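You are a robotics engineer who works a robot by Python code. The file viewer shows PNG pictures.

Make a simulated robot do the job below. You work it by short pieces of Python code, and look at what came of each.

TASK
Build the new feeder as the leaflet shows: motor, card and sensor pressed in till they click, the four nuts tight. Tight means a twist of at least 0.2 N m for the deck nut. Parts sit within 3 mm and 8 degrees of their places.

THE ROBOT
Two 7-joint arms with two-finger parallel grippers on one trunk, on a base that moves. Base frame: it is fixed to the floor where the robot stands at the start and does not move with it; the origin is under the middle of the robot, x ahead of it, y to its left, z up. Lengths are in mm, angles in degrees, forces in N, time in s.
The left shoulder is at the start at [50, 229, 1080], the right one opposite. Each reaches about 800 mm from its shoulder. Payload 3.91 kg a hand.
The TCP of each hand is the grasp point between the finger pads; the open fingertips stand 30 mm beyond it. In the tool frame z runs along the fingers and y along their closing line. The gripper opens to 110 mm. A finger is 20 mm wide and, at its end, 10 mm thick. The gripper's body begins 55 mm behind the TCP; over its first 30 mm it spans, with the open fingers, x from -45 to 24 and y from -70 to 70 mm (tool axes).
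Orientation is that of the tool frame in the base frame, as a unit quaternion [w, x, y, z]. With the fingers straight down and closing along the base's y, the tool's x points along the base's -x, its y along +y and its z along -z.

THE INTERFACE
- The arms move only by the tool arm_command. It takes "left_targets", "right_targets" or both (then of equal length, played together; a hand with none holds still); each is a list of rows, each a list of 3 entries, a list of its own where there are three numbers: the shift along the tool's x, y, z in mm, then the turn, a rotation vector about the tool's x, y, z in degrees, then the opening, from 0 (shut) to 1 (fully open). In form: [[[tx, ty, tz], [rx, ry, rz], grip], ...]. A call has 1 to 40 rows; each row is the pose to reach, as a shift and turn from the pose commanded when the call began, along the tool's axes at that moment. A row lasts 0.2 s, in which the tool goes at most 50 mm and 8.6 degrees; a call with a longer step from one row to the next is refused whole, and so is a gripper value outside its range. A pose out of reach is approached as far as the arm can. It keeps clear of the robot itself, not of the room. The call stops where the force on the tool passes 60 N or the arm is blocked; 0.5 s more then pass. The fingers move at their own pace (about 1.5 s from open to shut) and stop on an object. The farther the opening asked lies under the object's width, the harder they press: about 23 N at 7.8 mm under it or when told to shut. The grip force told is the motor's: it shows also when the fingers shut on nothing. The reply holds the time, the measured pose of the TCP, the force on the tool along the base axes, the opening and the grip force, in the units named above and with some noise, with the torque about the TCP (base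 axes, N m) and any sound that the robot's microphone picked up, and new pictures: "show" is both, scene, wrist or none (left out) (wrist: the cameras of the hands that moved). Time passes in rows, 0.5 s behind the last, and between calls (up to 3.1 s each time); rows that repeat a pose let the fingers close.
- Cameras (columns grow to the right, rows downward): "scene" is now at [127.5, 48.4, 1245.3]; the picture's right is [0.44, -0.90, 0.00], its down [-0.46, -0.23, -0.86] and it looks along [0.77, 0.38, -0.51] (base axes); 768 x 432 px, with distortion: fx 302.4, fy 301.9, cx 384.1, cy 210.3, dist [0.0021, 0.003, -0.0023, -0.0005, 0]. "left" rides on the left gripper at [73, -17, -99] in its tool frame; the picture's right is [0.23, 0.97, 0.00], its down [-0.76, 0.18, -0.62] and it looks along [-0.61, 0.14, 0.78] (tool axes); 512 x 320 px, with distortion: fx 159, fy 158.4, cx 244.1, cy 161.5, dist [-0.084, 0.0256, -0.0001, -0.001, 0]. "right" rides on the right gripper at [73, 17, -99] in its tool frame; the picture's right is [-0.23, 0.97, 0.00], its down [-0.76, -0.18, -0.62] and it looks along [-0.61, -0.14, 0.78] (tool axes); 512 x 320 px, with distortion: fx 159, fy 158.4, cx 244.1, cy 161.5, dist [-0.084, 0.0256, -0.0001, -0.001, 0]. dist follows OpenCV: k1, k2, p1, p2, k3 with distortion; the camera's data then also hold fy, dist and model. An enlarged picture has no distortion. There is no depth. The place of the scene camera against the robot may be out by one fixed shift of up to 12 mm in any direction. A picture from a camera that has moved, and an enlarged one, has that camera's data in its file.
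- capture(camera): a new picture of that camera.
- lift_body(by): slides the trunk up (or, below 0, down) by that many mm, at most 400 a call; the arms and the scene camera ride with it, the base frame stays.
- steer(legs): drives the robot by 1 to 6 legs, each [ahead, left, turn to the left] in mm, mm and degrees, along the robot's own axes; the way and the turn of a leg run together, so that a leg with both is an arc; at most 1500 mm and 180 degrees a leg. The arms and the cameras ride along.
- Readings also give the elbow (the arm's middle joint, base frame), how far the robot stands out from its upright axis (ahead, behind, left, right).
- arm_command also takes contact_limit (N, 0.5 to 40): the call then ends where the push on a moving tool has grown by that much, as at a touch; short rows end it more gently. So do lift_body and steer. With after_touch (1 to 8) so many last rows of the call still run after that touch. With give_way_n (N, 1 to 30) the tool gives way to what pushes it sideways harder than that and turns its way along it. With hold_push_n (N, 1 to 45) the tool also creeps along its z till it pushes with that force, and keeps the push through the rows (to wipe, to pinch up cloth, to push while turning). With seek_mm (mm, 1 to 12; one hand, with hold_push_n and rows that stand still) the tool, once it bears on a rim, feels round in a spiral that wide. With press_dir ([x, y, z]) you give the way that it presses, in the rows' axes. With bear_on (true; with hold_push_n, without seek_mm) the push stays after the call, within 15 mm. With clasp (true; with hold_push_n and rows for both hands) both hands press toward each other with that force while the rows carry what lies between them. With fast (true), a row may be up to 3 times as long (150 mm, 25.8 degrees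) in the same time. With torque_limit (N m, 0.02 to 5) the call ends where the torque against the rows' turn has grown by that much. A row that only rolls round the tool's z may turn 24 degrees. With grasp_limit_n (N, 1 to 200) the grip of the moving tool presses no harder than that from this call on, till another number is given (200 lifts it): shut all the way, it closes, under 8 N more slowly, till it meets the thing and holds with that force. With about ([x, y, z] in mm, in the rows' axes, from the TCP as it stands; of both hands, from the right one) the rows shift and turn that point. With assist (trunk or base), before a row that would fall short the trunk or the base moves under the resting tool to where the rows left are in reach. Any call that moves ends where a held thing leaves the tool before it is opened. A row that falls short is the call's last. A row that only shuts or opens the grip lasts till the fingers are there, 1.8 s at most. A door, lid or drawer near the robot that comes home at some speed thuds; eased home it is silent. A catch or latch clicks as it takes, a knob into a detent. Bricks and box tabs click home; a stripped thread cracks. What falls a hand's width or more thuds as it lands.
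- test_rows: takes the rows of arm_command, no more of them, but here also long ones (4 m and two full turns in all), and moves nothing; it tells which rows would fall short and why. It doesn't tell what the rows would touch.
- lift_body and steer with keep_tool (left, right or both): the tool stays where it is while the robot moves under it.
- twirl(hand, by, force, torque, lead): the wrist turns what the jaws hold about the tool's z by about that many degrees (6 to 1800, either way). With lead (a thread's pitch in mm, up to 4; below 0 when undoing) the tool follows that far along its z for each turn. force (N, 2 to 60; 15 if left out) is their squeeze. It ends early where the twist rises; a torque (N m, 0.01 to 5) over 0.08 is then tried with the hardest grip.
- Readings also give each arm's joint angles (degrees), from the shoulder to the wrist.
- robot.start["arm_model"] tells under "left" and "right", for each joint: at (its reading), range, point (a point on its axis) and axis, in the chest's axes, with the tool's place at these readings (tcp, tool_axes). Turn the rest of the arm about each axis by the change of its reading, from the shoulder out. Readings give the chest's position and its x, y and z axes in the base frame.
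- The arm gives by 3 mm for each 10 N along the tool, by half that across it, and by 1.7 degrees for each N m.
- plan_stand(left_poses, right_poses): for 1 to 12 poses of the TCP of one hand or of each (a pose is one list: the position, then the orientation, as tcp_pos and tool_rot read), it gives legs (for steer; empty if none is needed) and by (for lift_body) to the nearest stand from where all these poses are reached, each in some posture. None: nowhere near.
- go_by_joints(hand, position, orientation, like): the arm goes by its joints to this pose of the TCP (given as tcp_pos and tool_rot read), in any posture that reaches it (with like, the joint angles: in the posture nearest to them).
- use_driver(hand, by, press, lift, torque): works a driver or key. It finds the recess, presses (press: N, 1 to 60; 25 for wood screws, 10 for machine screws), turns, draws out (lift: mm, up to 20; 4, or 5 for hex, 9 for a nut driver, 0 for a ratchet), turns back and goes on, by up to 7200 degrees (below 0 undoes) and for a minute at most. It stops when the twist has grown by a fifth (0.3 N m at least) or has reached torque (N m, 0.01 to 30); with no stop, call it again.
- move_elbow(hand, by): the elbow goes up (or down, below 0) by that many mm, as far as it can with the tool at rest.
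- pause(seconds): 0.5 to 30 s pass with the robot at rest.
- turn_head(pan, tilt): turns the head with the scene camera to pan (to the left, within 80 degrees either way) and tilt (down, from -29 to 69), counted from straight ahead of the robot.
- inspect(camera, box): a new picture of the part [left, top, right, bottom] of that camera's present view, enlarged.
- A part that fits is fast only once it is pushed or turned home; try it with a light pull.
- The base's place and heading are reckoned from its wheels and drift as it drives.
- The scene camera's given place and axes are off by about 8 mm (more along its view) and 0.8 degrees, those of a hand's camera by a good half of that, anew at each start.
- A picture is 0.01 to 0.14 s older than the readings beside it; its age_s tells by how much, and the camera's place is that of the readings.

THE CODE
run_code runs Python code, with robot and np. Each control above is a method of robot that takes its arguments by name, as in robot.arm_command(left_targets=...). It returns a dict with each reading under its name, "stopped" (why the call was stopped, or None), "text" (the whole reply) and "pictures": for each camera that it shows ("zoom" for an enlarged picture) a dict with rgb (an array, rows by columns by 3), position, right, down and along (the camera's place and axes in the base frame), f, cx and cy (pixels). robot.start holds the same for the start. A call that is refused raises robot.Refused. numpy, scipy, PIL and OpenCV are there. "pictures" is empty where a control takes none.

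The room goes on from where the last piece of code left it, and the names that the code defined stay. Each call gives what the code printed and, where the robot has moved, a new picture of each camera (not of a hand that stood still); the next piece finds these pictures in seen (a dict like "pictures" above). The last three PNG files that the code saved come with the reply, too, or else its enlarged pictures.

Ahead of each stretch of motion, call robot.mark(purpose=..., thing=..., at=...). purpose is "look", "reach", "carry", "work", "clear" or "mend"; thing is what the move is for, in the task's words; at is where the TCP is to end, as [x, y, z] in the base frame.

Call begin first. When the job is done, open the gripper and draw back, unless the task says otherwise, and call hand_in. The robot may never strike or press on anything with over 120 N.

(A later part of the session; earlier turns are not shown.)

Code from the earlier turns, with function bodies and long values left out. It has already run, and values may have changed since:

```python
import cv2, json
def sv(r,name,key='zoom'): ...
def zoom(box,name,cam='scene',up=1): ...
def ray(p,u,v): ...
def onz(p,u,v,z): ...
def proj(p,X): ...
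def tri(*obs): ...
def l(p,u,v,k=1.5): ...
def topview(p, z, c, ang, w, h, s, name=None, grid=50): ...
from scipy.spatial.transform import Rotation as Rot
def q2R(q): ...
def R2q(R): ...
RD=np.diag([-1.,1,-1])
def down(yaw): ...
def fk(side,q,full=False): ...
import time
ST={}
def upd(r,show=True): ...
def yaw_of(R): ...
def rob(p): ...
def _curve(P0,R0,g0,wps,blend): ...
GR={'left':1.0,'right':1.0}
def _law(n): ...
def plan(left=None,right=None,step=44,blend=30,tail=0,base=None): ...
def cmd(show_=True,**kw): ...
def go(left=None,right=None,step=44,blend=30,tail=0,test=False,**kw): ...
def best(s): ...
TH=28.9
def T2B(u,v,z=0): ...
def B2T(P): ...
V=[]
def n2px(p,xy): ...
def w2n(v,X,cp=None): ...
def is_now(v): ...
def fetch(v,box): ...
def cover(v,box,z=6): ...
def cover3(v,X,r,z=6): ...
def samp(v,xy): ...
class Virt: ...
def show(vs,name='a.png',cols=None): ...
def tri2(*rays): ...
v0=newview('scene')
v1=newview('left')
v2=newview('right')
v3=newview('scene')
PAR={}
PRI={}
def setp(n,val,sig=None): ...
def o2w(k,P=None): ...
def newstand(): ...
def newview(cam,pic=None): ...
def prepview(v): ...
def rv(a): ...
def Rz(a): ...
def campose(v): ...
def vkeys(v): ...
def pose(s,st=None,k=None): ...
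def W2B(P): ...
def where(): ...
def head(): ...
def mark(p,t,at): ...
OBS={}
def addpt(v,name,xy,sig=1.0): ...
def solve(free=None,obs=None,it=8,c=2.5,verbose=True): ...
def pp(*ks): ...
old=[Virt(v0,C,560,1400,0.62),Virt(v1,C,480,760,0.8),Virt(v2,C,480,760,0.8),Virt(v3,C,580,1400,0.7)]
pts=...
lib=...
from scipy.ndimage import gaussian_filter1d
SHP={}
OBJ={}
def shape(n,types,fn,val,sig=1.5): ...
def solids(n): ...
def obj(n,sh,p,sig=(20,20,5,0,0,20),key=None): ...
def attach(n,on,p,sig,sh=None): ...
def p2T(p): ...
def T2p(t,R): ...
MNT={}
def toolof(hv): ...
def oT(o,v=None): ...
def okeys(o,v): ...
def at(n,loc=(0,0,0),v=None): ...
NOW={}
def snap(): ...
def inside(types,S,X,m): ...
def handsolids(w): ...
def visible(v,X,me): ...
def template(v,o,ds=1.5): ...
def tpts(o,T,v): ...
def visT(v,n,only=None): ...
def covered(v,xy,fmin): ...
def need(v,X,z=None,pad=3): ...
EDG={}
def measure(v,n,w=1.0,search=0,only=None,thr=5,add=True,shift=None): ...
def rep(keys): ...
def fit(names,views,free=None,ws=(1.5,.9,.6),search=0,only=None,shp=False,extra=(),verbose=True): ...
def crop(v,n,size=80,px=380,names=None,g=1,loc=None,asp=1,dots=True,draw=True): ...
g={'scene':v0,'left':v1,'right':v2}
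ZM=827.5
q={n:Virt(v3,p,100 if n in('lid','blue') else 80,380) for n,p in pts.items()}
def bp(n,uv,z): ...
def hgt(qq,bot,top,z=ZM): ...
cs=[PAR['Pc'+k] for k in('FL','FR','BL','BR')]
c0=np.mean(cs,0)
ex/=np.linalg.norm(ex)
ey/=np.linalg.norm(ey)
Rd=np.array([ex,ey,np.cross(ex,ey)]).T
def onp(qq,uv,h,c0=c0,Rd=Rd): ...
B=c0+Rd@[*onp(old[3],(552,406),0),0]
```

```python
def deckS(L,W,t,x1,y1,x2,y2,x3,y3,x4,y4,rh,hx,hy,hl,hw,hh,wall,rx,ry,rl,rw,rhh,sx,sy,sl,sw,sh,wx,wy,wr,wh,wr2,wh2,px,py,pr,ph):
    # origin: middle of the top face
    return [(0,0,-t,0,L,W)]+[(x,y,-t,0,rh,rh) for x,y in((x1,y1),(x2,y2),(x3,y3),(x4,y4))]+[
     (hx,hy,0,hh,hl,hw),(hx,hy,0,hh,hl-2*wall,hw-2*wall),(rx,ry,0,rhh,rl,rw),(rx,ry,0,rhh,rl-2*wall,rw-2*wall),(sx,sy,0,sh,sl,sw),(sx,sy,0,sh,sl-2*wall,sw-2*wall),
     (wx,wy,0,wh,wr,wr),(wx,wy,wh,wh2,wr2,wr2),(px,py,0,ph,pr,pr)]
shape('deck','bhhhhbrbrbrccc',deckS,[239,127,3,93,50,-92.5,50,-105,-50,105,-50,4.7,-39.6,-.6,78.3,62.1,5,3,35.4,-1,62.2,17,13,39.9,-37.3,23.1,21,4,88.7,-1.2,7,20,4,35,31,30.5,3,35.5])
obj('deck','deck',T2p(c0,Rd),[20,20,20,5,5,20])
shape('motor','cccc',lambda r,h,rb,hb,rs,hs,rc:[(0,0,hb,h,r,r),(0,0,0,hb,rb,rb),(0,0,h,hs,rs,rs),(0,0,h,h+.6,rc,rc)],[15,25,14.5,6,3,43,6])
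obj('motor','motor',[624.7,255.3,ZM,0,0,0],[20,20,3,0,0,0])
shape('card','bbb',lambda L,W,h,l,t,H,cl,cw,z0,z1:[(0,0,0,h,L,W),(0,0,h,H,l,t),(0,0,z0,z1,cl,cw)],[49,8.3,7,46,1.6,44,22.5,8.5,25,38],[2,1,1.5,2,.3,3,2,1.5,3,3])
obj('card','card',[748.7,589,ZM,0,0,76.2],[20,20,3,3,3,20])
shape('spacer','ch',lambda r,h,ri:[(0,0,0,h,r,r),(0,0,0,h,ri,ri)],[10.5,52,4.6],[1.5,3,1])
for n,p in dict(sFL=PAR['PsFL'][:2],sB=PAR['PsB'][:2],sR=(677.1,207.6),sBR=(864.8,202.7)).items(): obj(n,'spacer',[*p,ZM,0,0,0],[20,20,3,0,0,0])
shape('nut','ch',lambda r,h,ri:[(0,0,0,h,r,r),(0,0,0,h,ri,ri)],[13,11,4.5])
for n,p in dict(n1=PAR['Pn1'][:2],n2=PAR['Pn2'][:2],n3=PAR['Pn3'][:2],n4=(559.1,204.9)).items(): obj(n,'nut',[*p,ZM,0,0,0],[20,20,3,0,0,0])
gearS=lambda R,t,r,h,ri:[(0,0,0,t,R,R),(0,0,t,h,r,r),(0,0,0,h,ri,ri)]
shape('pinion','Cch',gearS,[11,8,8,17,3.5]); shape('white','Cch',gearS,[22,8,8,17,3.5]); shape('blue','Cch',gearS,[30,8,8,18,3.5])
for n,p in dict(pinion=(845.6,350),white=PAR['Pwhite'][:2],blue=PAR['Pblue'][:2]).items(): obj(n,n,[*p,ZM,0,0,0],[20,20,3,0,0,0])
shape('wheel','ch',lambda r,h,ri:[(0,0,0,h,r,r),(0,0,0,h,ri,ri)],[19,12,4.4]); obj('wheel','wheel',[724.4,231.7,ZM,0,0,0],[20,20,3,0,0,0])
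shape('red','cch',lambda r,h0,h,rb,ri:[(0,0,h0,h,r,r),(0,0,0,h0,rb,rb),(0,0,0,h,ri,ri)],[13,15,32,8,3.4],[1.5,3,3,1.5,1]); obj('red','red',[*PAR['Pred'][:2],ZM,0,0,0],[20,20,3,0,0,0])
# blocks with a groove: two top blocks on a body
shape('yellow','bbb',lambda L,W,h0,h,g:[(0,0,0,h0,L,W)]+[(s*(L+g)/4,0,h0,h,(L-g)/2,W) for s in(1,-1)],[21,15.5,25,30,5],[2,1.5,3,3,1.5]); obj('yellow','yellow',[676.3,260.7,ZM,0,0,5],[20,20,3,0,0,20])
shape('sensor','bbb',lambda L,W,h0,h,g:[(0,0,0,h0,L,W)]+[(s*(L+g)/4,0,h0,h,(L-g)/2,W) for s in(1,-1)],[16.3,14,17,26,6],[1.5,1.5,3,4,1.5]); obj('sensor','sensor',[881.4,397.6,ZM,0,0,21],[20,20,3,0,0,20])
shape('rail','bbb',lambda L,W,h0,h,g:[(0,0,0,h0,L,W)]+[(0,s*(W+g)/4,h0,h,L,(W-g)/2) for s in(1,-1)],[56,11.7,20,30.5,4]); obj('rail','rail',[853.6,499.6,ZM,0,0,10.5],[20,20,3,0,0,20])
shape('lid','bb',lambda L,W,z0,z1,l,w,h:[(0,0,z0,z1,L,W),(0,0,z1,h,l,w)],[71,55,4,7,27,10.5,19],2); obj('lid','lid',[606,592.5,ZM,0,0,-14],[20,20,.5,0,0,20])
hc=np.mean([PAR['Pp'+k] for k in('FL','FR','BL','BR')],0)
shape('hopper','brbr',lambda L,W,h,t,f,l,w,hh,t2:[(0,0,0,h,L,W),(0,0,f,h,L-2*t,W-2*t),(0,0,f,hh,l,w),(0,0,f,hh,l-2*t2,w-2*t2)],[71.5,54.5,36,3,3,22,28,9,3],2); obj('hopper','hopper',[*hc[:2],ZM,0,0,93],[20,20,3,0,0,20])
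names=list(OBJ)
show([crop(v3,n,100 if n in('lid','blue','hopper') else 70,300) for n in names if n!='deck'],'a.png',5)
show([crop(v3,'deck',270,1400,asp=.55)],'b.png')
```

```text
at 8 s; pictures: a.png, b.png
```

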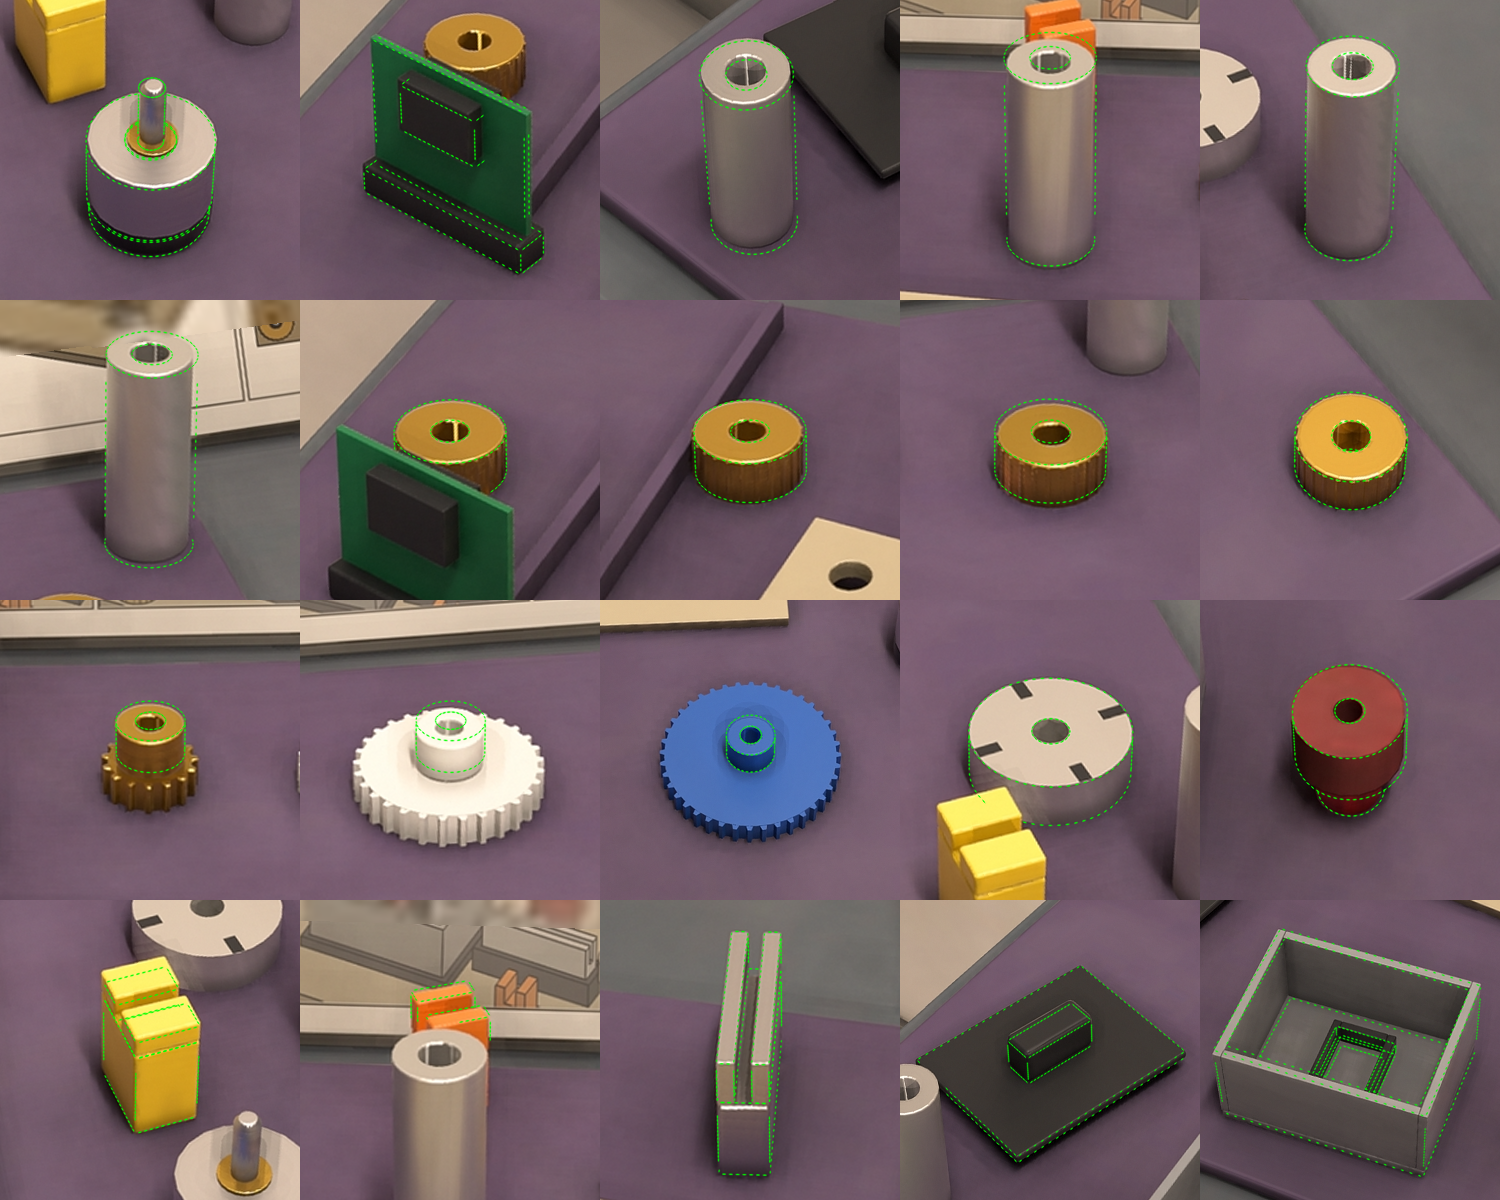

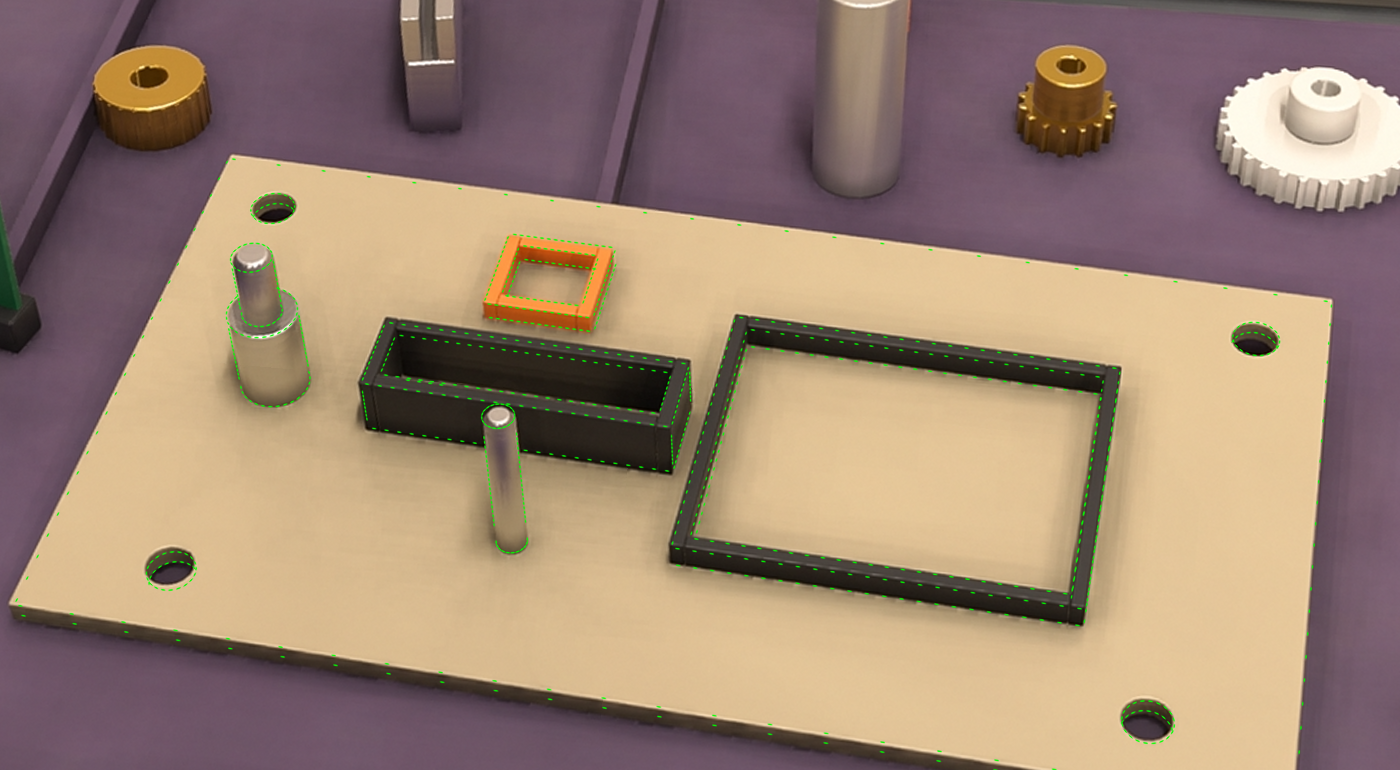

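```python
setp('MAT',[0,0,ZM,0,0,0],[0,0,8,0,0,0]); MAT=dict(key='MAT',on=None)
for n,o in OBJ.items():
    if n=='deck': continue
    o['on']=MAT; PAR[o['key']][2]=0; PRI[o['key']][0][2]=0; PRI[o['key']][1][2]=0
PRI[OBJ['card']['key']][1][3:5]=.5
PAR['Dwhite'][3]=15.5; PAR['Dpinion'][3]=16; PAR['Dhopper'][7]=12
t=time.time()
VS=[v0,v1,v2,v3]
fit(names,VS,shp=True,ws=(1.6,1.0),verbose=False); print(time.time()-t)
for k in [k for k in OBS if k[0]=='pt']: del OBS[k]
for w in(1.0,.7,.5):
    ks=[measure(v,n,w) for n in names for v in VS]; solve(c=2,it=6); print(time.time()-t)
pp('Cscene','Cleft','Cright','MAT','V0','V1','V2','V3',OBJ['deck']['key'],OBJ['card']['key'],OBJ['motor']['key'])
for k in SHP: print(k,PAR['D'+k])
rep([k for k in ks if k and k[2].startswith(('Odeck','Ocard','Omotor','Ohopper'))])
```

```text
20.064738988876343
solve n 215 res 13790 median 0.58 inl 0.86
32.326316833496094
solve n 215 res 13919 median 0.5 inl 0.91
44.98028326034546
solve n 215 res 13581 median 0.47 inl 0.94
58.13509440422058
Cscene [-0.44  1.18 -3.44  0.2   0.35  0.13  7.65 -0.95 -2.72] +- [2.59 2.46 2.19 0.03 0.08 0.07 2.19 3.   3.58]
Cleft [ 1.37 -2.43  2.13 -0.47 -0.22 -0.14] +- [2.01 1.92 2.37 0.04 0.07 0.09]
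Cright [-0.64  1.35 -4.42 -0.52 -0.16 -0.19] +- [2.03 1.94 2.35 0.04 0.07 0.08]
MAT [  0.    0.  829.5   0.    0.    0. ] +- [2.45]
V0 [-0.02  0.03  0.02 -0.    0.01  0.  ] +- [0.11 0.11 0.11 0.02 0.02 0.03]
V1 [ 0. -0.  0. -0. -0. -0.] +- [0.12 0.12 0.12 0.03 0.03 0.03]
V2 [-0.  0. -0. -0. -0. -0.] +- [0.12 0.12 0.12 0.03 0.03 0.03]
V3 [ 0.02 -0.03 -0.02  0.   -0.   -0.  ] +- [0.11 0.11 0.11 0.02 0.02 0.03]
Odeck_31 [718.6  418.71 839.35  -0.34  -4.67  85.22] +- [2.13 1.9  2.44 0.04 0.08 0.11]
Ocard_35 [750.32 588.29   0.    -0.16  -1.55  75.57] +- [2.19 2.01 0.16 0.24 0.2 ]
Omotor_33 [625.85 255.19   0.     0.     0.     0.  ] +- [2.05 1.91]
deck [ 238.61  128.97    0.07   92.63   49.63  -92.46   49.58 -104.48  -49.81  104.38  -49.74    4.58  -39.76   -0.45   78.32   62.26    5.46    2.84   34.96
   -0.49   62.42   18.52   13.43   39.91  -36.27   22.63   20.47    4.43   87.7    -0.35    6.93   19.71    3.91   34.5    30.     31.49    2.93   34.61]
motor [14.82 25.57 14.79  7.53  2.97 42.14  6.01]
card [49.   10.63  8.06 47.17  1.87 43.82 22.81  9.97 24.96 39.65]
spacer [ 9.95 51.57  4.47]
nut [12.62 11.62  4.18]
pinion [11.    8.32  7.95 17.58  3.11]
white [22.    8.95  8.06 17.69  3.18]
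blue [30.    7.67  7.91 17.49  3.28]
wheel [18.86 11.92  4.28]
red [12.87 15.98 31.34  7.97  3.28]
yellow [23.8  15.41 25.65 30.95  4.04]
sensor [16.09 13.45 16.42 26.07  5.86]
rail [55.28 11.8  19.81 31.23  3.72]
lid [71.   55.05  5.42  7.98 25.97 10.7  21.76]
hopper [71.52 55.56 35.25  2.87  3.85 22.6  30.13 11.46  2.79]
  v0 scene Odeck_31 n1180 found0.99 med0.03 in0.96
  v1 left Odeck_31 n684 found0.78 med0.14 in0.99
  v2 right Odeck_31 n1092 found0.94 med0.08 in1.00
  v3 scene Odeck_31 n1205 found0.99 med0.04 in0.98
  v0 scene Omotor_33 n227 found0.99 med0.06 in0.89
  v2 right Omotor_33 n262 found0.95 med0.14 in0.97
  v3 scene Omotor_33 n270 found0.96 med0.07 in0.93
  v0 scene Ocard_35 n250 found0.94 med0.07 in0.99
  v1 left Ocard_35 n162 found0.94 med0.23 in0.99
  v2 right Ocard_35 n211 found0.78 med0.10 in1.00
  v3 scene Ocard_35 n253 found0.95 med0.08 in0.96
  v0 scene Ohopper_65 n467 found0.92 med0.05 in0.96
  v1 left Ohopper_65 n502 found0.90 med0.08 in0.99
  v2 right Ohopper_65 n272 found0.90 med0.07 in0.99
  v3 scene Ohopper_65 n472 found0.96 med0.05 in0.92
at 8 s; pictures: 087_zoom.png
```

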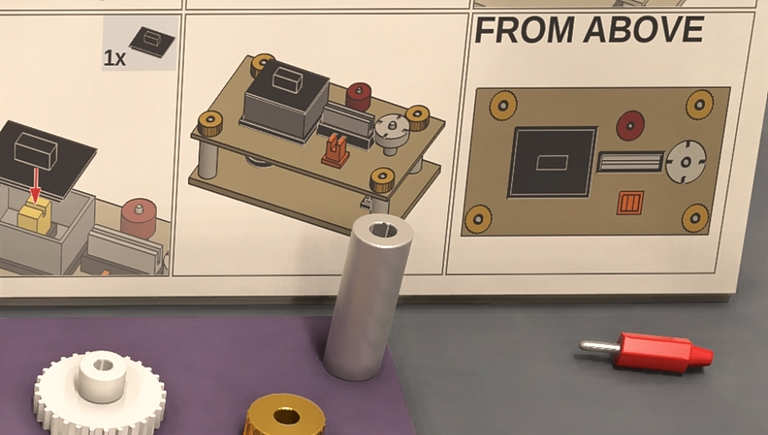

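```python
PAR['Ddeck'][2]=3.5; PRI['Ddeck'][1][2]=.4; PRI['Ddeck'][0][2]=3.5
sv_,lv,rv_=snap()
def tool2w(hv,p):
    P,R=toolof(hv); return P+(np.array(p,float)@RD.T)@R.T   # p in true tool axes
qs=[]
for hv in(lv,rv_):
    w=ST[hv['cam']+'_grip_width']
    for s in(-1,1):
        X=tool2w(hv,[0,s*(w/2+5),12]); cover3(hv,X,24,5); q_=Virt(hv,X,64,380,1.2).gamma(.6)
        q_.line(tool2w(hv,[[10,s*w/2,-20],[10,s*w/2,30],[-10,s*w/2,30],[-10,s*w/2,-20]])).line(tool2w(hv,[[10,s*w/2,30],[10,s*(w/2+10),30],[10,s*(w/2+10),0]]))
        qs.append(q_)
show(qs,'a.png')
```

```text
at 8 s; pictures: a.png
```

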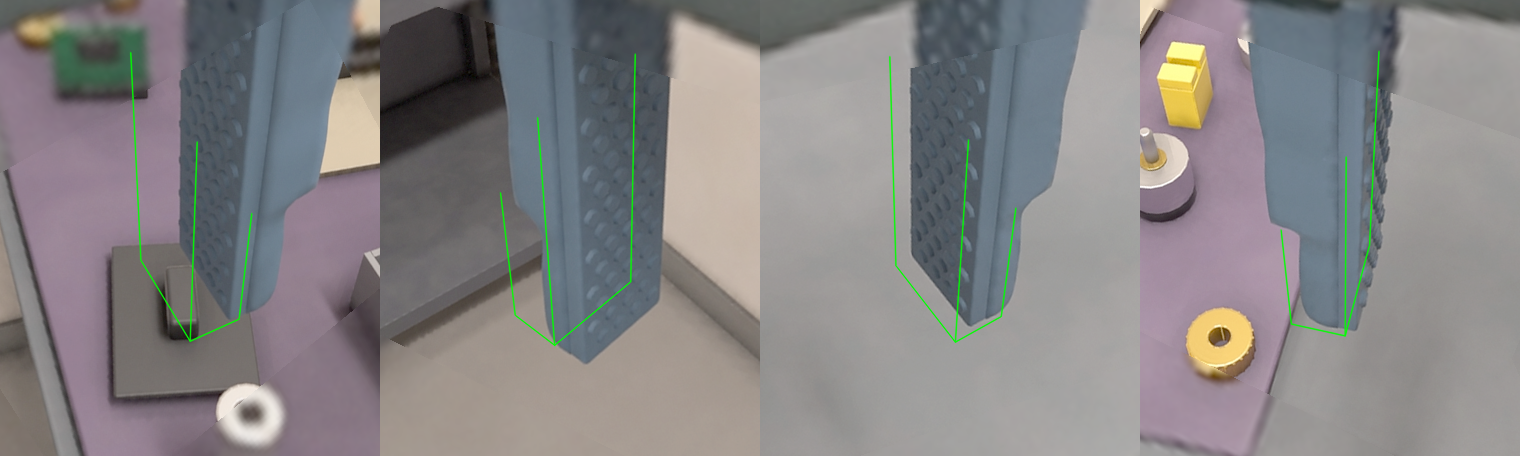

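```python
setp('F',[10,0,30],[.7,.5,.5])
def addfinger(q_,s,near,uv):
    hv=q_.v; w=hv['st'][hv['cam']+'_grip_width']; xy=q_.n(*uv)
    def f():
        a,dy,z=PAR['F']; return (w2n(hv,tool2w(hv,[near*a,s*(w/2+dy),z]))-xy)*140/.25
    OBS[('f',hv['id'],s,near)]=(['C'+hv['cam'],'F'],f)
for q_,s,a,b in[(qs[0],-1,(233,319),(180,240)),(qs[1],1,(207,364),(279,302)),(qs[2],-1,(212,326),(151,254)),(qs[3],1,(216,330),None)]:
    addfinger(q_,s,1,a)
    if b: addfinger(q_,s,-1,b)
for k in('Cleft','Cright'): PRI[k][1][:3]=5
solve(c=40,it=4); ks=[measure(v,'deck',1) for v in VS]; solve(c=2,it=6)
pp('Cscene','Cleft','Cright','MAT','F',OBJ['card']['key'],OBJ['motor']['key']); print(PAR['Ddeck'][:12])
for k in OBS:
    if k[0]=='f': print(k,OBS[k][1]()*.25)
print(where())
```

```text
solve n 218 res 13595 median 0.5 inl 1.0
solve n 218 res 13656 median 0.48 inl 0.93
Cscene [-1.22  1.54 -1.88  0.2   0.29  0.08  4.78  3.2  -0.73] +- [2.53 2.39 2.13 0.03 0.04 0.03 0.83 2.55 3.21]
Cleft [ 9.08 -1.39  3.25 -0.47 -0.16 -0.2 ] +- [0.18 0.38 1.03 0.04 0.04 0.04]
Cright [ 1.95 -0.05 -5.16 -0.52 -0.11 -0.26] +- [0.21 0.38 1.16 0.04 0.04 0.04]
MAT [  0.     0.   826.61   0.     0.     0.  ] +- [1.15]
F [ 9.79  0.91 29.99] +- [0.15 0.33 0.49]
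Ocard_35 [751.67 595.85   0.    -0.15  -1.55  75.65] +- [0.73 0.28 0.16 0.24 0.17]
Omotor_33 [626.52 259.54   0.     0.     0.     0.  ] +- [0.67 0.21]
[ 240.79  130.13    0.16   93.47   50.08  -93.31   50.02 -105.43  -50.26  105.35  -50.19    4.63]
('f', 5, -1, 1) [0.13 0.18]
('f', 5, -1, -1) [-0.11 -0.52]
('f', 5, 1, 1) [ 0.17 -0.12]
('f', 5, 1, -1) [-0.04  0.42]
('f', 6, -1, 1) [0.41 0.05]
('f', 6, -1, -1) [-0.07  0.13]
('f', 6, 1, 1) [-0.33 -0.14]
[207.58 367.55  -0.2 ]
at 8 s; pictures: none, as the robot has not moved
```

```python
lib=r'''
def toolof(hv):
    t,M=MNT[hv['cam']]; m=PAR['M'+hv['cam']]; d=PAR['V%d'%hv['id']]; R=hv['R0']; o=hv['full']['position']+R@d[:3]; R=R@rv(d[3:])@M.T@rv(m[3:])
    A,b=o2w(hv['stand']); return A@(o-R@(t+m[:3]))+b,A@R@RD.T
def okeys(o,v):
    if o['on'] is None: return [o['key']]
    if isinstance(o['on'],str):
        h=v['grp'][o['on']]; return [o['key'],'V%d'%h['id'],'S%d'%h['stand'],'M'+h['cam']]
    return [o['key']]+okeys(o['on'],v)
def best(s):
    if not is_now(NOW[s]): snap()
    P,R=toolof(NOW[s]); return P,R@RD
def tilt(R):
    return T2p(np.zeros(3),R@RD.T)[3:]
def state():
    for s in('left','right'):
        P,R=best(s);Q,S=pose(s); print(s,'cam',P,tilt(R),'read-cam',Q-P,tilt(S)-tilt(R),'w',ST[s+'_grip_width'])
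'''
open('lib5.py','w').write(lib); exec(lib)
MNT['left']=(np.array([73.,-17,-99]),MNT['left'][1]); MNT['right']=(np.array([73.,17,-99]),MNT['right'][1])
for s in('left','right'): setp('M'+s,np.zeros(6),[1,1,1,.1,.1,.1])
for k in OBS:
    if k[0]=='f': OBS[k][0].append('M'+V[k[1]]['cam'])
PRI['Ddeck'][1][2]=0; PAR['Ddeck'][2]=3.5
solve(c=20,it=3);solve(c=2,it=4); pp('Cleft','Cright','Mleft','Mright','MAT'); state()
pm=at('motor'); pc=at('card',(0,0,32)); ZM=PAR['MAT'][2]; print(pm,pc)
Lw=[([pc[0],pc[1],ZM+115],down(75.6),.33)]; Rw=[([pm[0],pm[1],ZM+105],down(-60),.46)]
t=go(Lw,Rw,test=True)
if 'every row' in t['text']:
    mark('reach','card and motor',Lw[0][0]); go(Lw,Rw); snap(); state()
```

```text
solve n 229 res 13656 median 0.66 inl 1.0
solve n 229 res 13656 median 0.55 inl 0.87
Cleft [ 6.81 -3.35  3.62 -0.47 -0.19 -0.17] +- [0.9  0.88 1.41 0.04 0.06 0.07]
Cright [ 2.   -1.5  -4.43 -0.52 -0.14 -0.23] +- [0.9  0.85 1.49 0.04 0.06 0.07]
Mleft [ 0.15  0.58 -0.88  0.03  0.01 -0.01] +- [0.8  0.88 0.78 0.1  0.1  0.09]
Mright [-0.14  0.09  1.06 -0.01 -0.01  0.03] +- [0.81 0.88 0.82 0.1  0.1  0.1 ]
MAT [  0.     0.   826.61   0.     0.     0.  ] +- [1.55]
left cam [ 506.11  674.89 1021.9 ] [0.23 0.28 9.77] read-cam [1.83 1.92 1.5 ] [-0.21 -0.17  0.12] w 109.9
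right cam [ 505.44  109.3  1018.82] [ 0.06 -0.22 -0.13] read-cam [1.53 0.23 0.98] [0.16 0.16 0.19] w 65.6
[624.98 258.91 826.61] [748.84 593.49 858.6 ]
11 rows: every row is in reach
time: 10.7 | left_tcp_pos: [368.7, 882.9, 942.1] | left_contact_force: [-0.8, -0.1, 0.0] | left_wrist_torque: [-0.02, 0.02, 0.0] | left_grip_width: 35.9 | left_grasp_force: 0.1 | left_elbow: [72.4, 925.1, 1128.6] | right_tcp_pos: [424.3, 530.4, 933.3] | right_contact_force: [-0.2, -0.7, 0.1] | right_wrist_torque: [-0.04, 0.03, -0.02] | right_grip_width: 50.8 | right_grasp_force: 0.1 | right_elbow: [462.4, 235.9, 1126.7] | left joints allow a turn about the tool's z of: [100.0, -240.0] | right joints allow a turn about the tool's z of: [220.0, -120.0] | robot x, y, heading: [4.1, 422.1, 28.7]
left cam [747.84 595.76 941.95] [-0.13  0.11 75.8 ] read-cam [ 1.63 -0.99  0.15] [-0.12 -0.1  -0.07] w 35.9
right cam [626.99 260.61 933.34] [ -0.14   0.25 -60.05] read-cam [ 0.8  -1.32 -0.04] [ 0.14 -0.09 -0.07] w 50.8
at 11 s; pictures: scene, right, left
```

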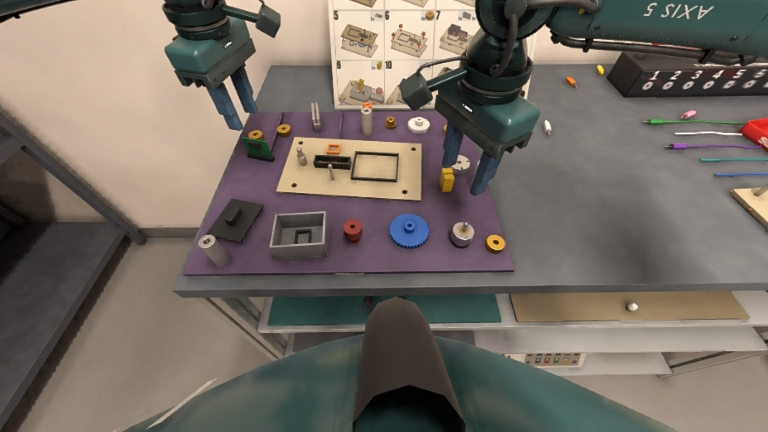

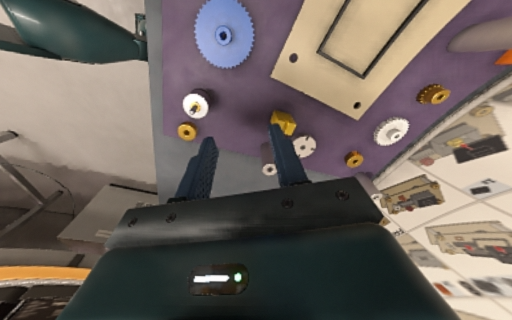

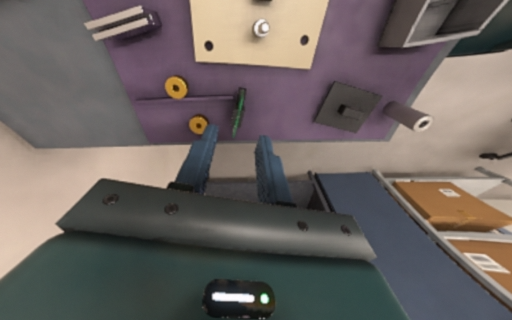

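```python
sv_,lv,rv_=NOW['scene'],NOW['left'],NOW['right']
o,R=campose(sv_); f=sv_['full']; d=R@[(461.5-f['cx'])/f['f'],(231-f['cy'])/f['f'],1]; pm=o+d*(ZM+25.8-o[2])/d[2]; print(pm)
attach('motor',MAT,[pm[0],pm[1],0,0,0,0],[20,20,0,0,0,0])
fit('motor',[sv_],search=6)
for n in names:
    for v in(sv_,lv,rv_):
        if v is not sv_ and np.linalg.norm(at(n)-campose(v)[0])>420: continue
        k=measure(v,n,1.0,search=3)
        if k: print(v['cam'][0],n,np.round(OBS[k][1].sh,1),end='; ')
print(); solve(c=30,it=3);solve(c=4,it=4)
show([crop(v,n,90,380) for n in('motor','card') for v in(sv_,lv if n=='card' else rv_)]+[crop(v,n,s_,380) for v,n,s_ in[(lv,'deck',240),(lv,'lid',100),(rv_,'blue',90),(rv_,'deck',240)]],'a.png',4)
pp('Cscene','Cleft','Cright','Mleft','Mright','MAT',*['V%d'%v['id'] for v in V])
```

```text
[568.71 259.56 852.41]
  v7 scene Omotor_76 n279 found1.00 med0.06 in0.86
s deck [0.  0.2]; l deck [0.  2.2]; r deck [ 2.1 -0.6]; s motor [ 0.  -0.2]; r motor [ 1.  -0.5]; s card [0. 0.]; l card [0.2 1.7]; s sFL [0.2 0.2]; l sFL [-1.7  1.3]; s sB [0.  0.5]; r sB [ 2.6 -0.8]; r sR [ 1.4 -0.3]; s n1 [0.2 0. ]; l n1 [0.3 1.7]; s n2 [0. 0.]; l n2 [0.5 1.9]; r n3 [2.2 0. ]; s n4 [0.  0.2]; r n4 [ 1.1 -0.6]; s pinion [0.  0.3]; r pinion [ 2.8 -0.4]; s white [0.  0.3]; r white [2.6 0. ]; s blue [0.  0.4]; r blue [ 0.8 -0.8]; s wheel [ 0.  -0.2]; r wheel [ 1.7 -0.3]; s red [0. 0.]; s yellow [ 0.  -0.2]; r yellow [ 1.8 -0.3]; s sensor [0. 0.]; r sensor [ 2.9 -0.2]; s rail [-0.3  0. ]; l rail [0.6 2. ]; s lid [0. 0.]; l lid [0.  1.2]; s hopper [0. 0.]; l hopper [-1.4  2.2]; 
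solve n 249 res 20463 median 0.75 inl 1.0
solve n 249 res 20463 median 0.63 inl 0.94
Cscene [-1.65  1.79 -2.46  0.25  0.19 -0.04  5.06  0.75 -3.31] +- [2.53 2.4  2.12 0.02 0.03 0.02 0.69 2.54 3.23]
Cleft [ 6.58 -4.42  2.72 -0.49 -0.02 -0.3 ] +- [0.18 0.72 0.92 0.03 0.03 0.03]
Cright [ 1.3  -1.21 -3.58 -0.56 -0.07 -0.4 ] +- [0.19 0.73 0.92 0.03 0.03 0.03]
Mleft [-1.03  0.67 -0.8   0.07  0.03 -0.07] +- [0.48 0.35 0.76 0.09 0.1  0.09]
Mright [ 0.37  0.78  1.    0.01 -0.01  0.02] +- [0.65 0.38 0.79 0.1  0.1  0.09]
MAT [  0.     0.   826.29   0.     0.     0.  ] +- [1.16]
V0 [-0.02  0.02  0.02 -0.   -0.03  0.03] +- [0.11 0.11 0.11 0.02 0.02 0.02]
V1 [ 0.01  0.01  0.04 -0.01 -0.02 -0.04] +- [0.12 0.11 0.11 0.03 0.02 0.02]
V2 [ 0.05  0.18 -0.21  0.01  0.05  0.04] +- [0.12 0.11 0.11 0.02 0.02 0.02]
V3 [ 0.11 -0.06 -0.01 -0.    0.01 -0.02] +- [0.09 0.09 0.08 0.02 0.02 0.02]
V4 [0. 0. 0. 0. 0. 0.] +- None
V5 [0. 0. 0. 0. 0. 0.] +- None
V6 [0. 0. 0. 0. 0. 0.] +- None
V7 [-0.1   0.04 -0.01  0.    0.03 -0.01] +- [0.09 0.09 0.08 0.02 0.02 0.02]
V8 [-0.01 -0.03 -0.04  0.01  0.02  0.03] +- [0.12 0.11 0.11 0.03 0.02 0.02]
V9 [-0.05 -0.17  0.2  -0.01 -0.05 -0.05] +- [0.12 0.11 0.11 0.02 0.02 0.02]
at 11 s; pictures: a.png
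```

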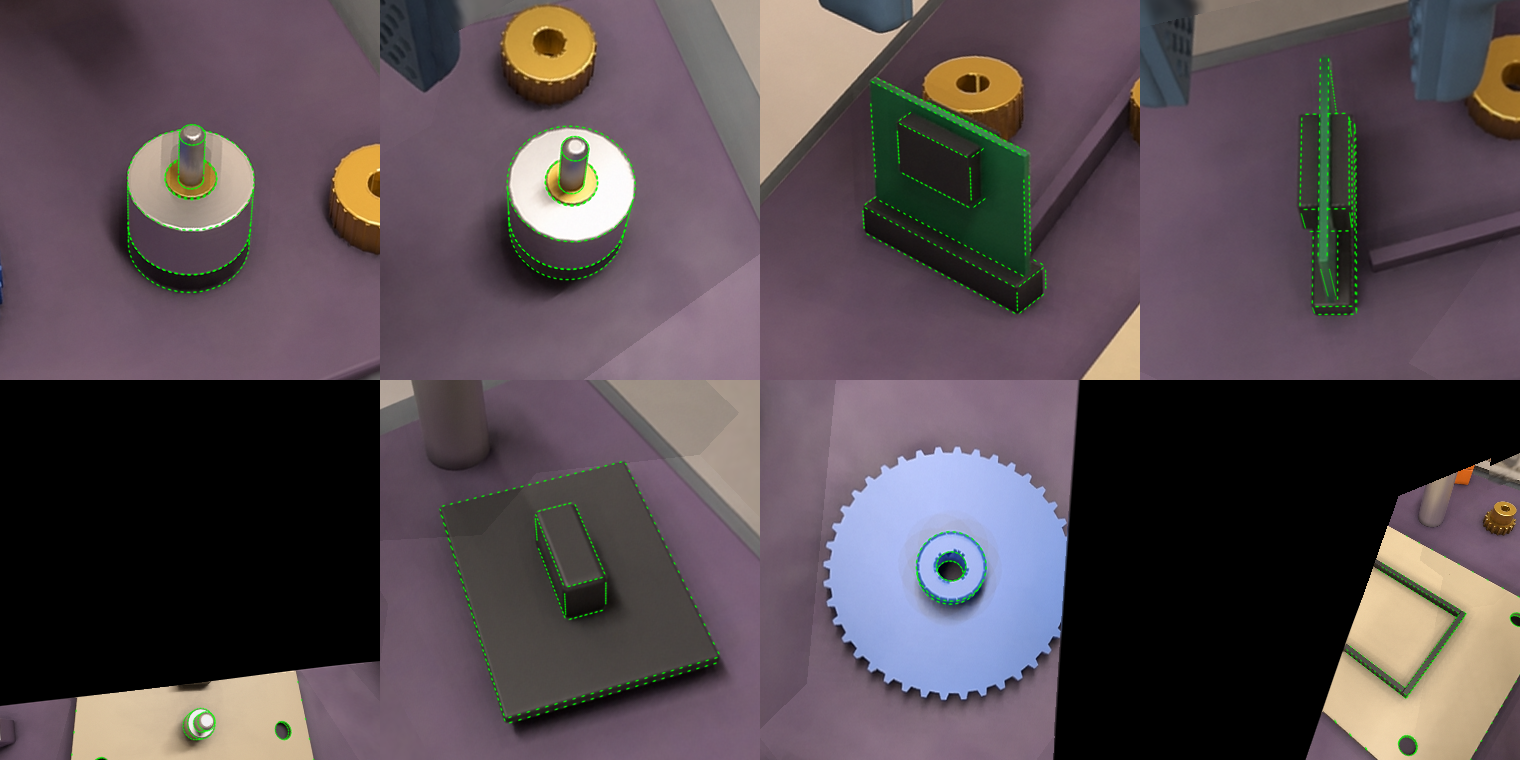

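```python
lib=r'''
def refit(ws=(.7,.5),views=None):
    keys=[k for k in OBS if k[0]=='e' and (views is None or k[1] in [v['id'] for v in views])]
    for w in ws:
        for k in keys:
            n=[m for m,o in OBJ.items() if o['key']==k[2]]
            if n: measure(V[k[1]],n[0],w)
        solve(c=2,it=5)
def seq(segs,test=False,**kw):
    # segs: list of dicts with left/right waypoint lists (or a number: only the grip), and step/blend/tail
    sides=[s for s in('left','right') if any(s in g for g in segs)]
    B={s:best(s) for s in sides}; cur=dict(B); g0=dict(GR); rows={s:[] for s in sides}
    for g in segs:
        mv={s:g[s] for s in sides if s in g and not np.isscalar(g[s])}; n=1
        if mv:
            o=plan(mv.get('left'),mv.get('right'),g.get('step',44),g.get('blend',30),g.get('tail',0),cur); n=len(list(o.values())[0])
        for s in sides:
            P,R=cur[s]; P0,R0=B[s]
            rs=o[s+'_targets'] if s in mv else [[[0,0,0],[0,0,0],g.get(s,GR[s])]]*(n if mv else g.get('n',1))
            for t,r,gr in rs:
                Q=P+R@np.array(t);S=R@rv(r)
                rows[s].append([np.round(R0.T@(Q-P0),3).tolist(),np.round(np.degrees(Rot.from_matrix(R0.T@S).as_rotvec()),3).tolist(),float(gr)])
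            cur[s]=(Q,S); GR[s]=gr
    GR.update(g0); o={s+'_targets':rows[s] for s in sides}
    if test:
        r=robot.test_rows(**o); ok='every row' in r['text']
        if not ok: print(len(rows[sides[0]]),'rows:',r['text'])
        return ok
    r=cmd(False,**o,**kw); brief(r,sides); snap(); return r
def brief(r,sides=('left','right')):
    std=('time','left_','right_','robot x','chest','stands out','trunk travel','head pan','left joints','right joints')
    print('t',r['time'],'stopped:',r['stopped'],[x for x in r['text'].split('\n') if not x.startswith(std)])
    for s in sides: print(' ',s,'P',pose(s)[0],'F',Rz(-TH)@r[s+'_contact_force'],'T',Rz(-TH)@r[s+'_wrist_torque'],'w',r[s+'_grip_width'],'g',r[s+'_grasp_force'],'elbow z',r[s+'_elbow'][2])
def do(segs,purpose,thing,**kw):
    assert seq(segs,test=True)
    w=[g[s] for g in segs for s in('left','right') if s in g and not np.isscalar(g[s])]
    mark(purpose,thing,w[-1][-1][0] if w else best([s for s in('left','right') if s in segs[0]][0])[0])
    return seq(segs,**kw)
def yawof(n): return T2p(*oT(OBJ[n]))[5]
def rel(n,s):
    P,R=toolof(NOW[s]); t,Q=oT(OBJ[n]); return T2p(R.T@(t-P),R.T@Q)
def hold(n,s,sig=(1,1,.5,1.5,1.5,3)):
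    attach(n,s,rel(n,s),sig)
def unhold(n,on=None,sig=(1,1,.5,1,1,3)):
    t,Q=oT(OBJ[n]); P,R=(np.zeros(3),np.eye(3)) if on is None else oT(on)
    attach(n,on,T2p(R.T@(t-P),R.T@Q),sig)
'''
open('lib6.py','w').write(lib); exec(lib)
refit((.7,),[sv_,lv,rv_]); print(PAR['Dcard'],PAR['Dmotor'],T2p(*oT(OBJ['card'])),at('motor')); state()
ZM=PAR['MAT'][2]; pm=at('motor'); pc=at('card',(0,0,32)); yc=yawof('card')
r=do([dict(left=[([pc[0],pc[1],ZM+85],down(yc),None),([pc[0],pc[1],ZM+52],down(yc),None)],right=[([pm[0],pm[1],ZM+90],down(-60),None),([pm[0],pm[1],ZM+41],down(-60),None)],step=30,blend=20)],'reach','card and motor')
fit(['motor','card'],[NOW['scene'],NOW['left'],NOW['right']],ws=(1,.6)); state()
print(rel('card','left'),rel('motor','right'))
show([crop(NOW[v],n,90,380) for v,n in[('scene','motor'),('right','motor'),('scene','card'),('left','card')]],'a.png',4)
```

```text
solve n 249 res 20415 median 0.57 inl 0.87
[49.38 10.47  8.16 47.58  1.85 43.79 22.5  10.45 25.13 39.73] [14.88 25.72 14.85  7.56  2.96 42.32  6.06] [749.21 594.   826.25  -0.3   -0.96  75.54] [570.08 256.13 826.25]
left cam [747.6  594.38 942.06] [-0.17  0.12 75.82] read-cam [1.88 0.38 0.04] [-0.09 -0.1  -0.09] w 35.9
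right cam [626.55 259.7  932.99] [ -0.18   0.32 -60.03] read-cam [ 1.24 -0.41  0.31] [ 0.18 -0.15 -0.09] w 50.8
t 12.3 stopped: None []
  left P [750.13 594.29 879.1 ] F [ 0.68  0.2  -0.1 ] T [0.02 0.04 0.02] w 35.9 g 0.1 elbow z 1098.5
  right P [569.55 256.83 867.8 ] F [-0.38 -0.48 -0.6 ] T [0.01 0.03 0.02] w 50.8 g 0.0 elbow z 1097.6
  v10 scene Omotor_76 n274 found0.98 med0.13 in0.89
  v12 right Omotor_76 n270 found0.99 med0.13 in0.87
  v10 scene Ocard_35 n141 found0.95 med0.13 in0.92
  v11 left Ocard_35 n232 found0.87 med0.36 in0.38
left cam [749.26 591.75 878.  ] [-0.21  0.09 75.32] read-cam [0.87 2.53 1.1 ] [ 0.06 -0.03 -0.1 ] w 35.9
right cam [568.87 255.92 867.56] [  0.34  -0.15 -60.13] read-cam [0.68 0.91 0.24] [ 0.07 -0.25  0.01] w 50.8
[  2.35   0.62 -51.74  -0.97  -0.14   0.15] [  0.58   1.02 -41.32  -0.3   -0.22  60.13]
at 12 s; pictures: scene, right, left, a.png
```

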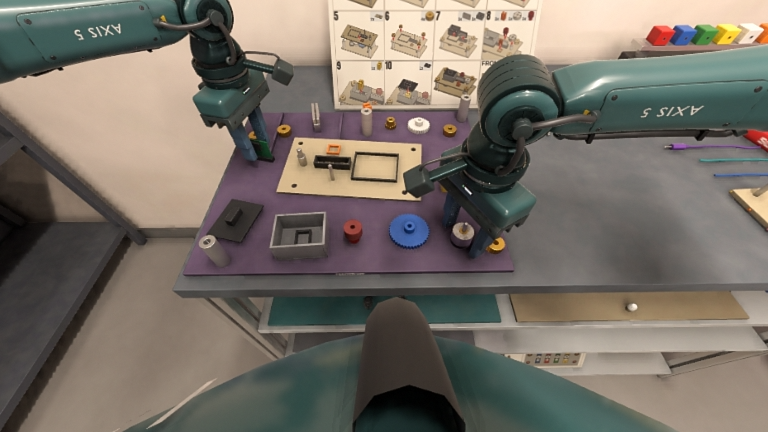

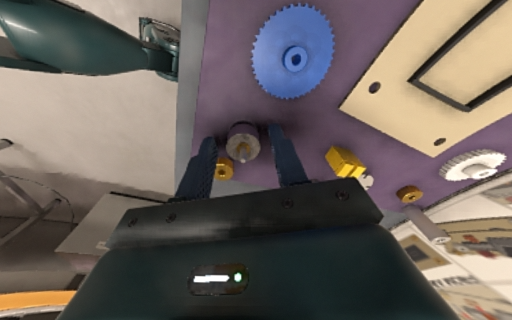

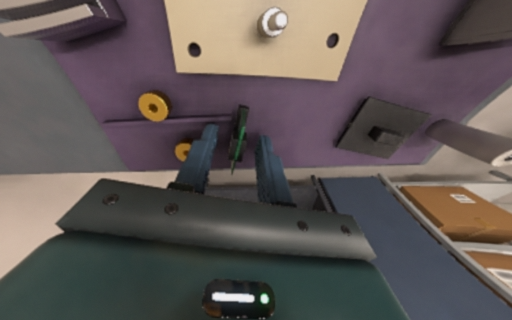

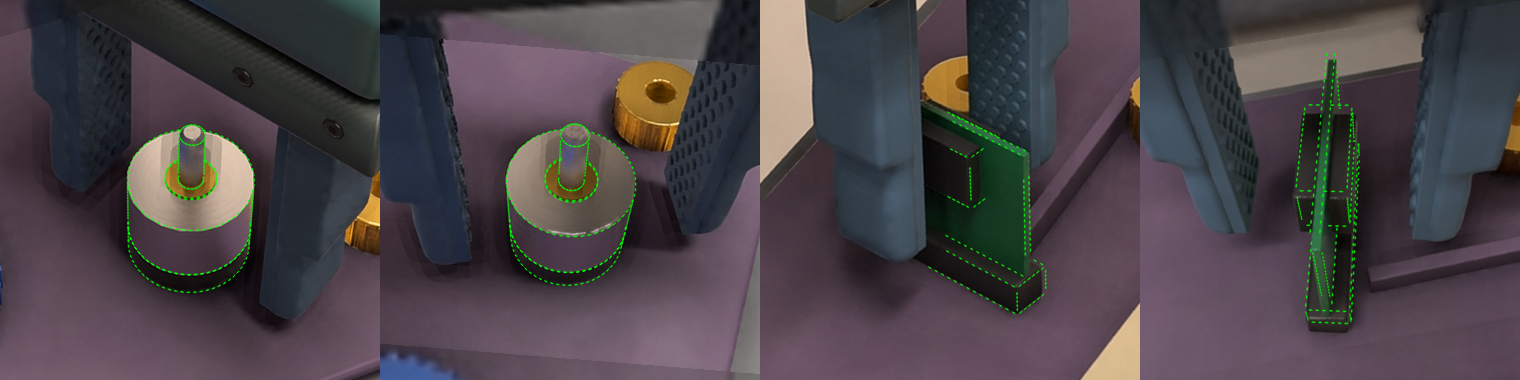

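```python
sv2,lv2,rv2=NOW['scene'],NOW['left'],NOW['right']
for v in V:
    if v['cam']!='scene': PRI['V%d'%v['id']][1][:]=[2,2,2,.3,.3,.3]
for k in [k for k in OBS if k[0]=='e' and k[1]==lv2['id']]: del OBS[k]
for v in(lv2,rv2):
    ns=[n for n in names if np.linalg.norm(at(n)-campose(v)[0])<300]
    fit(ns,[v],free=['V%d'%v['id']],search=3,verbose=False)
solve(c=3,it=4); refit((.6,),[v1,v2,lv,rv_,lv2,rv2])
for s,vs in(('left',(v1,lv,lv2)),('right',(v2,rv_,rv2))):
    for v in vs:
        o,R=campose(v); P,Q=pose(s,v['st'],v['stand']); A,t=o2w(1)
        og=A@v['full']['position']+t; Rg=A@v['R0']
        print(s,v['id'],'vs read',Q.T@(o-P),np.degrees(Rot.from_matrix(MNT[s][1].T@Q.T@R).as_rotvec()),'| vs given',Q.T@(o-og),np.degrees(Rot.from_matrix(Rg.T@R).as_rotvec()),'| given-read',Q.T@(og-P))
```

```text
solve n 267 res 22790 median 0.61 inl 0.93
solve n 267 res 22740 median 0.57 inl 0.88
left 1 vs read [ 76.97 -12.19 -93.12] [-0.43 -0.05  0.03] | vs given [1.87 5.93 5.36] [-0.49 -0.17 -0.22] | given-read [ 75.1  -18.11 -98.47]
left 8 vs read [ 76.64  -9.19 -94.51] [-0.61  0.02 -0.1 ] | vs given [3.92 5.71 5.06] [-0.48 -0.12 -0.14] | given-read [ 72.73 -14.91 -99.57]
left 11 vs read [ 75.68 -10.26 -94.14] [-0.33  0.04 -0.13] | vs given [1.29 6.   4.55] [-0.34 -0.05 -0.13] | given-read [ 74.4  -16.26 -98.7 ]
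right 2 vs read [ 77.58  20.57 -99.2 ] [-0.73 -0.37 -0.25] | vs given [ 3.01  3.1  -2.49] [-0.54 -0.15 -0.26] | given-read [ 74.56  17.47 -96.71]
right 9 vs read [ 77.66  19.12 -99.27] [-0.74 -0.25 -0.47] | vs given [ 3.1   1.9  -1.43] [-0.64 -0.2  -0.31] | given-read [ 74.56  17.22 -97.84]
right 12 vs read [ 76.67  19.45 -99.87] [-0.78 -0.41 -0.41] | vs given [ 3.79  2.29 -2.02] [-0.8  -0.22 -0.26] | given-read [ 72.88  17.16 -97.84]
at 12 s; pictures: 154_zoom.png, 155_zoom.png, 156_zoom.png
```

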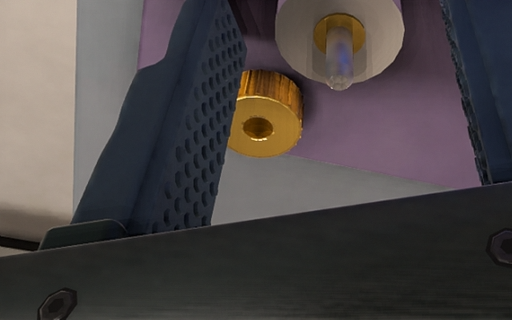

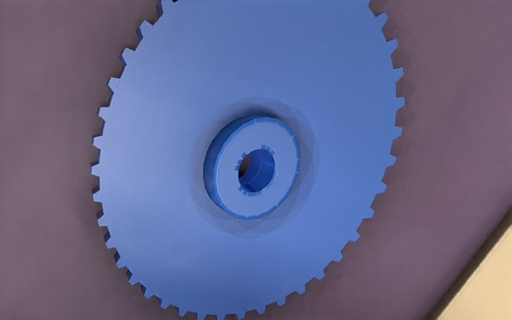

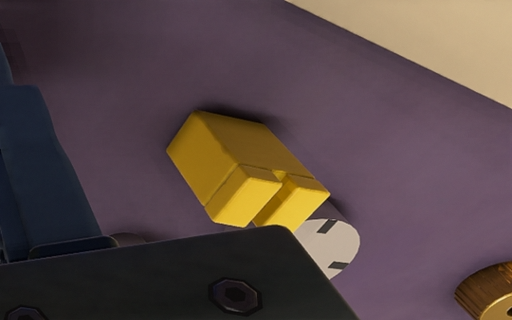

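```python
lib=r'''
HS=[.8,.8,.8,.1,.1,.1]
def addread(v):
    s=v['cam']; PRI['V%d'%v['id']][1][:]=HS
    def f():
        P,R=toolof(v); Q,S=pose(s,v['st'],v['stand']); return np.r_[(P-Q)/.8,np.degrees(cv2.Rodrigues(RD.T@R.T@S)[0].ravel())/.12]
    OBS[('r',v['id'])]=(['V%d'%v['id'],'M'+s],f)
def snap():
    g={c:newview(c) for c in('scene','left','right')}
    for v in g.values(): v['grp']=g
    NOW.update(g)
    for s in('left','right'): addread(g[s])
    solve(['V%d'%g[s]['id'] for s in('left','right')],c=10,it=2,verbose=False)
    return g['scene'],g['left'],g['right']
def near(v,d=300,skip=()):
    o=campose(v)[0]; return [n for n in OBJ if n not in skip and not isinstance(OBJ[n]['on'],str) and np.linalg.norm(at(n,v=v)-o)<d]
def locate(s,ns=None,d=260,verbose=False):
    # fix a hand view from the known things round it
    v=NOW[s]; ns=ns or near(v,d); fit(ns,[v],free=['V%d'%v['id']],search=3,ws=(1,.6),verbose=verbose)
    r=np.concatenate([OBS[k][1]()*OBS[k][1].sig for k in OBS if k[0]=='e' and k[1]==v['id']]); print('located',s,len(r),'med %.2f'%np.median(np.abs(r)),PAR['V%d'%v['id']])
'''
open('lib7.py','w').write(lib); exec(lib)
for v in(v1,v2,lv,rv_,lv2,rv2): addread(v)
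for v in V:
    if v['cam']=='scene': PRI['V%d'%v['id']][1][:]=[.3,.3,.3,.04,.04,.04]
VSIG=[.3,.3,.3,.04,.04,.04]
solve(c=2,it=6); pp('Cscene','Cleft','Cright','Mleft','Mright','MAT','F'); print(PAR['Ddeck'][:12]); state()
for s,a,b in(('left',lv,lv2),('right',rv_,rv2)): print(s,'seen move',toolof(b)[0]-toolof(a)[0])
print('asked',np.r_[pc[:2],ZM+52]-[747.6,594.38,942.06],np.r_[pm[:2],ZM+41]-[626.55,259.7,932.99])
print(rel('card','left'),rel('motor','right'))
show([crop(NOW[v],n,90,380) for v,n in[('scene','motor'),('right','motor'),('scene','card'),('left','card')]],'a.png',4)
```

```text
solve n 267 res 22776 median 0.57 inl 0.88
Cscene [-1.51  1.89 -2.47  0.23  0.3   0.06  6.42  2.22 -2.32] +- [2.56 2.43 2.18 0.02 0.04 0.04 0.99 2.6  3.21]
Cleft [ 5.99 -2.62  2.78 -0.43 -0.07 -0.16] +- [0.48 0.64 0.76 0.06 0.06 0.07]
Cright [ 2.32 -1.19 -4.54 -0.65 -0.2  -0.31] +- [0.5  0.62 0.82 0.06 0.06 0.07]
Mleft [ 0.49  0.83 -0.16  0.09 -0.01  0.  ] +- [0.52 0.5  0.53 0.07 0.07 0.07]
Mright [ 0.69  0.36  1.2  -0.11  0.03  0.  ] +- [0.53 0.51 0.53 0.07 0.07 0.07]
MAT [  0.    0.  827.5   0.    0.    0. ] +- [0.84]
F [ 9.79  0.83 29.98] +- [0.13 0.21 0.49]
[ 239.55  129.43    3.5    92.91   49.78  -92.86   49.83 -104.84  -49.82  104.87  -50.      4.57]
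left cam [750.58 594.27 878.79] [-0.24  0.07 75.29] read-cam [-0.46  0.02  0.31] [ 0.09 -0.01 -0.06] w 35.9
right cam [569.28 256.35 868.17] [  0.32  -0.28 -60.14] read-cam [ 0.27  0.48 -0.37] [ 0.08 -0.12  0.02] w 50.8
left seen move [  1.88  -0.35 -63.78]
right seen move [-57.84  -3.36 -64.94]
asked [  1.07  -0.21 -63.81] [-56.47  -3.57 -65.74]
[ -0.37   0.26 -51.29  -0.77   0.01  -0.11] [  0.32   1.18 -40.67  -0.41  -0.14  60.14]
at 12 s; pictures: a.png
```

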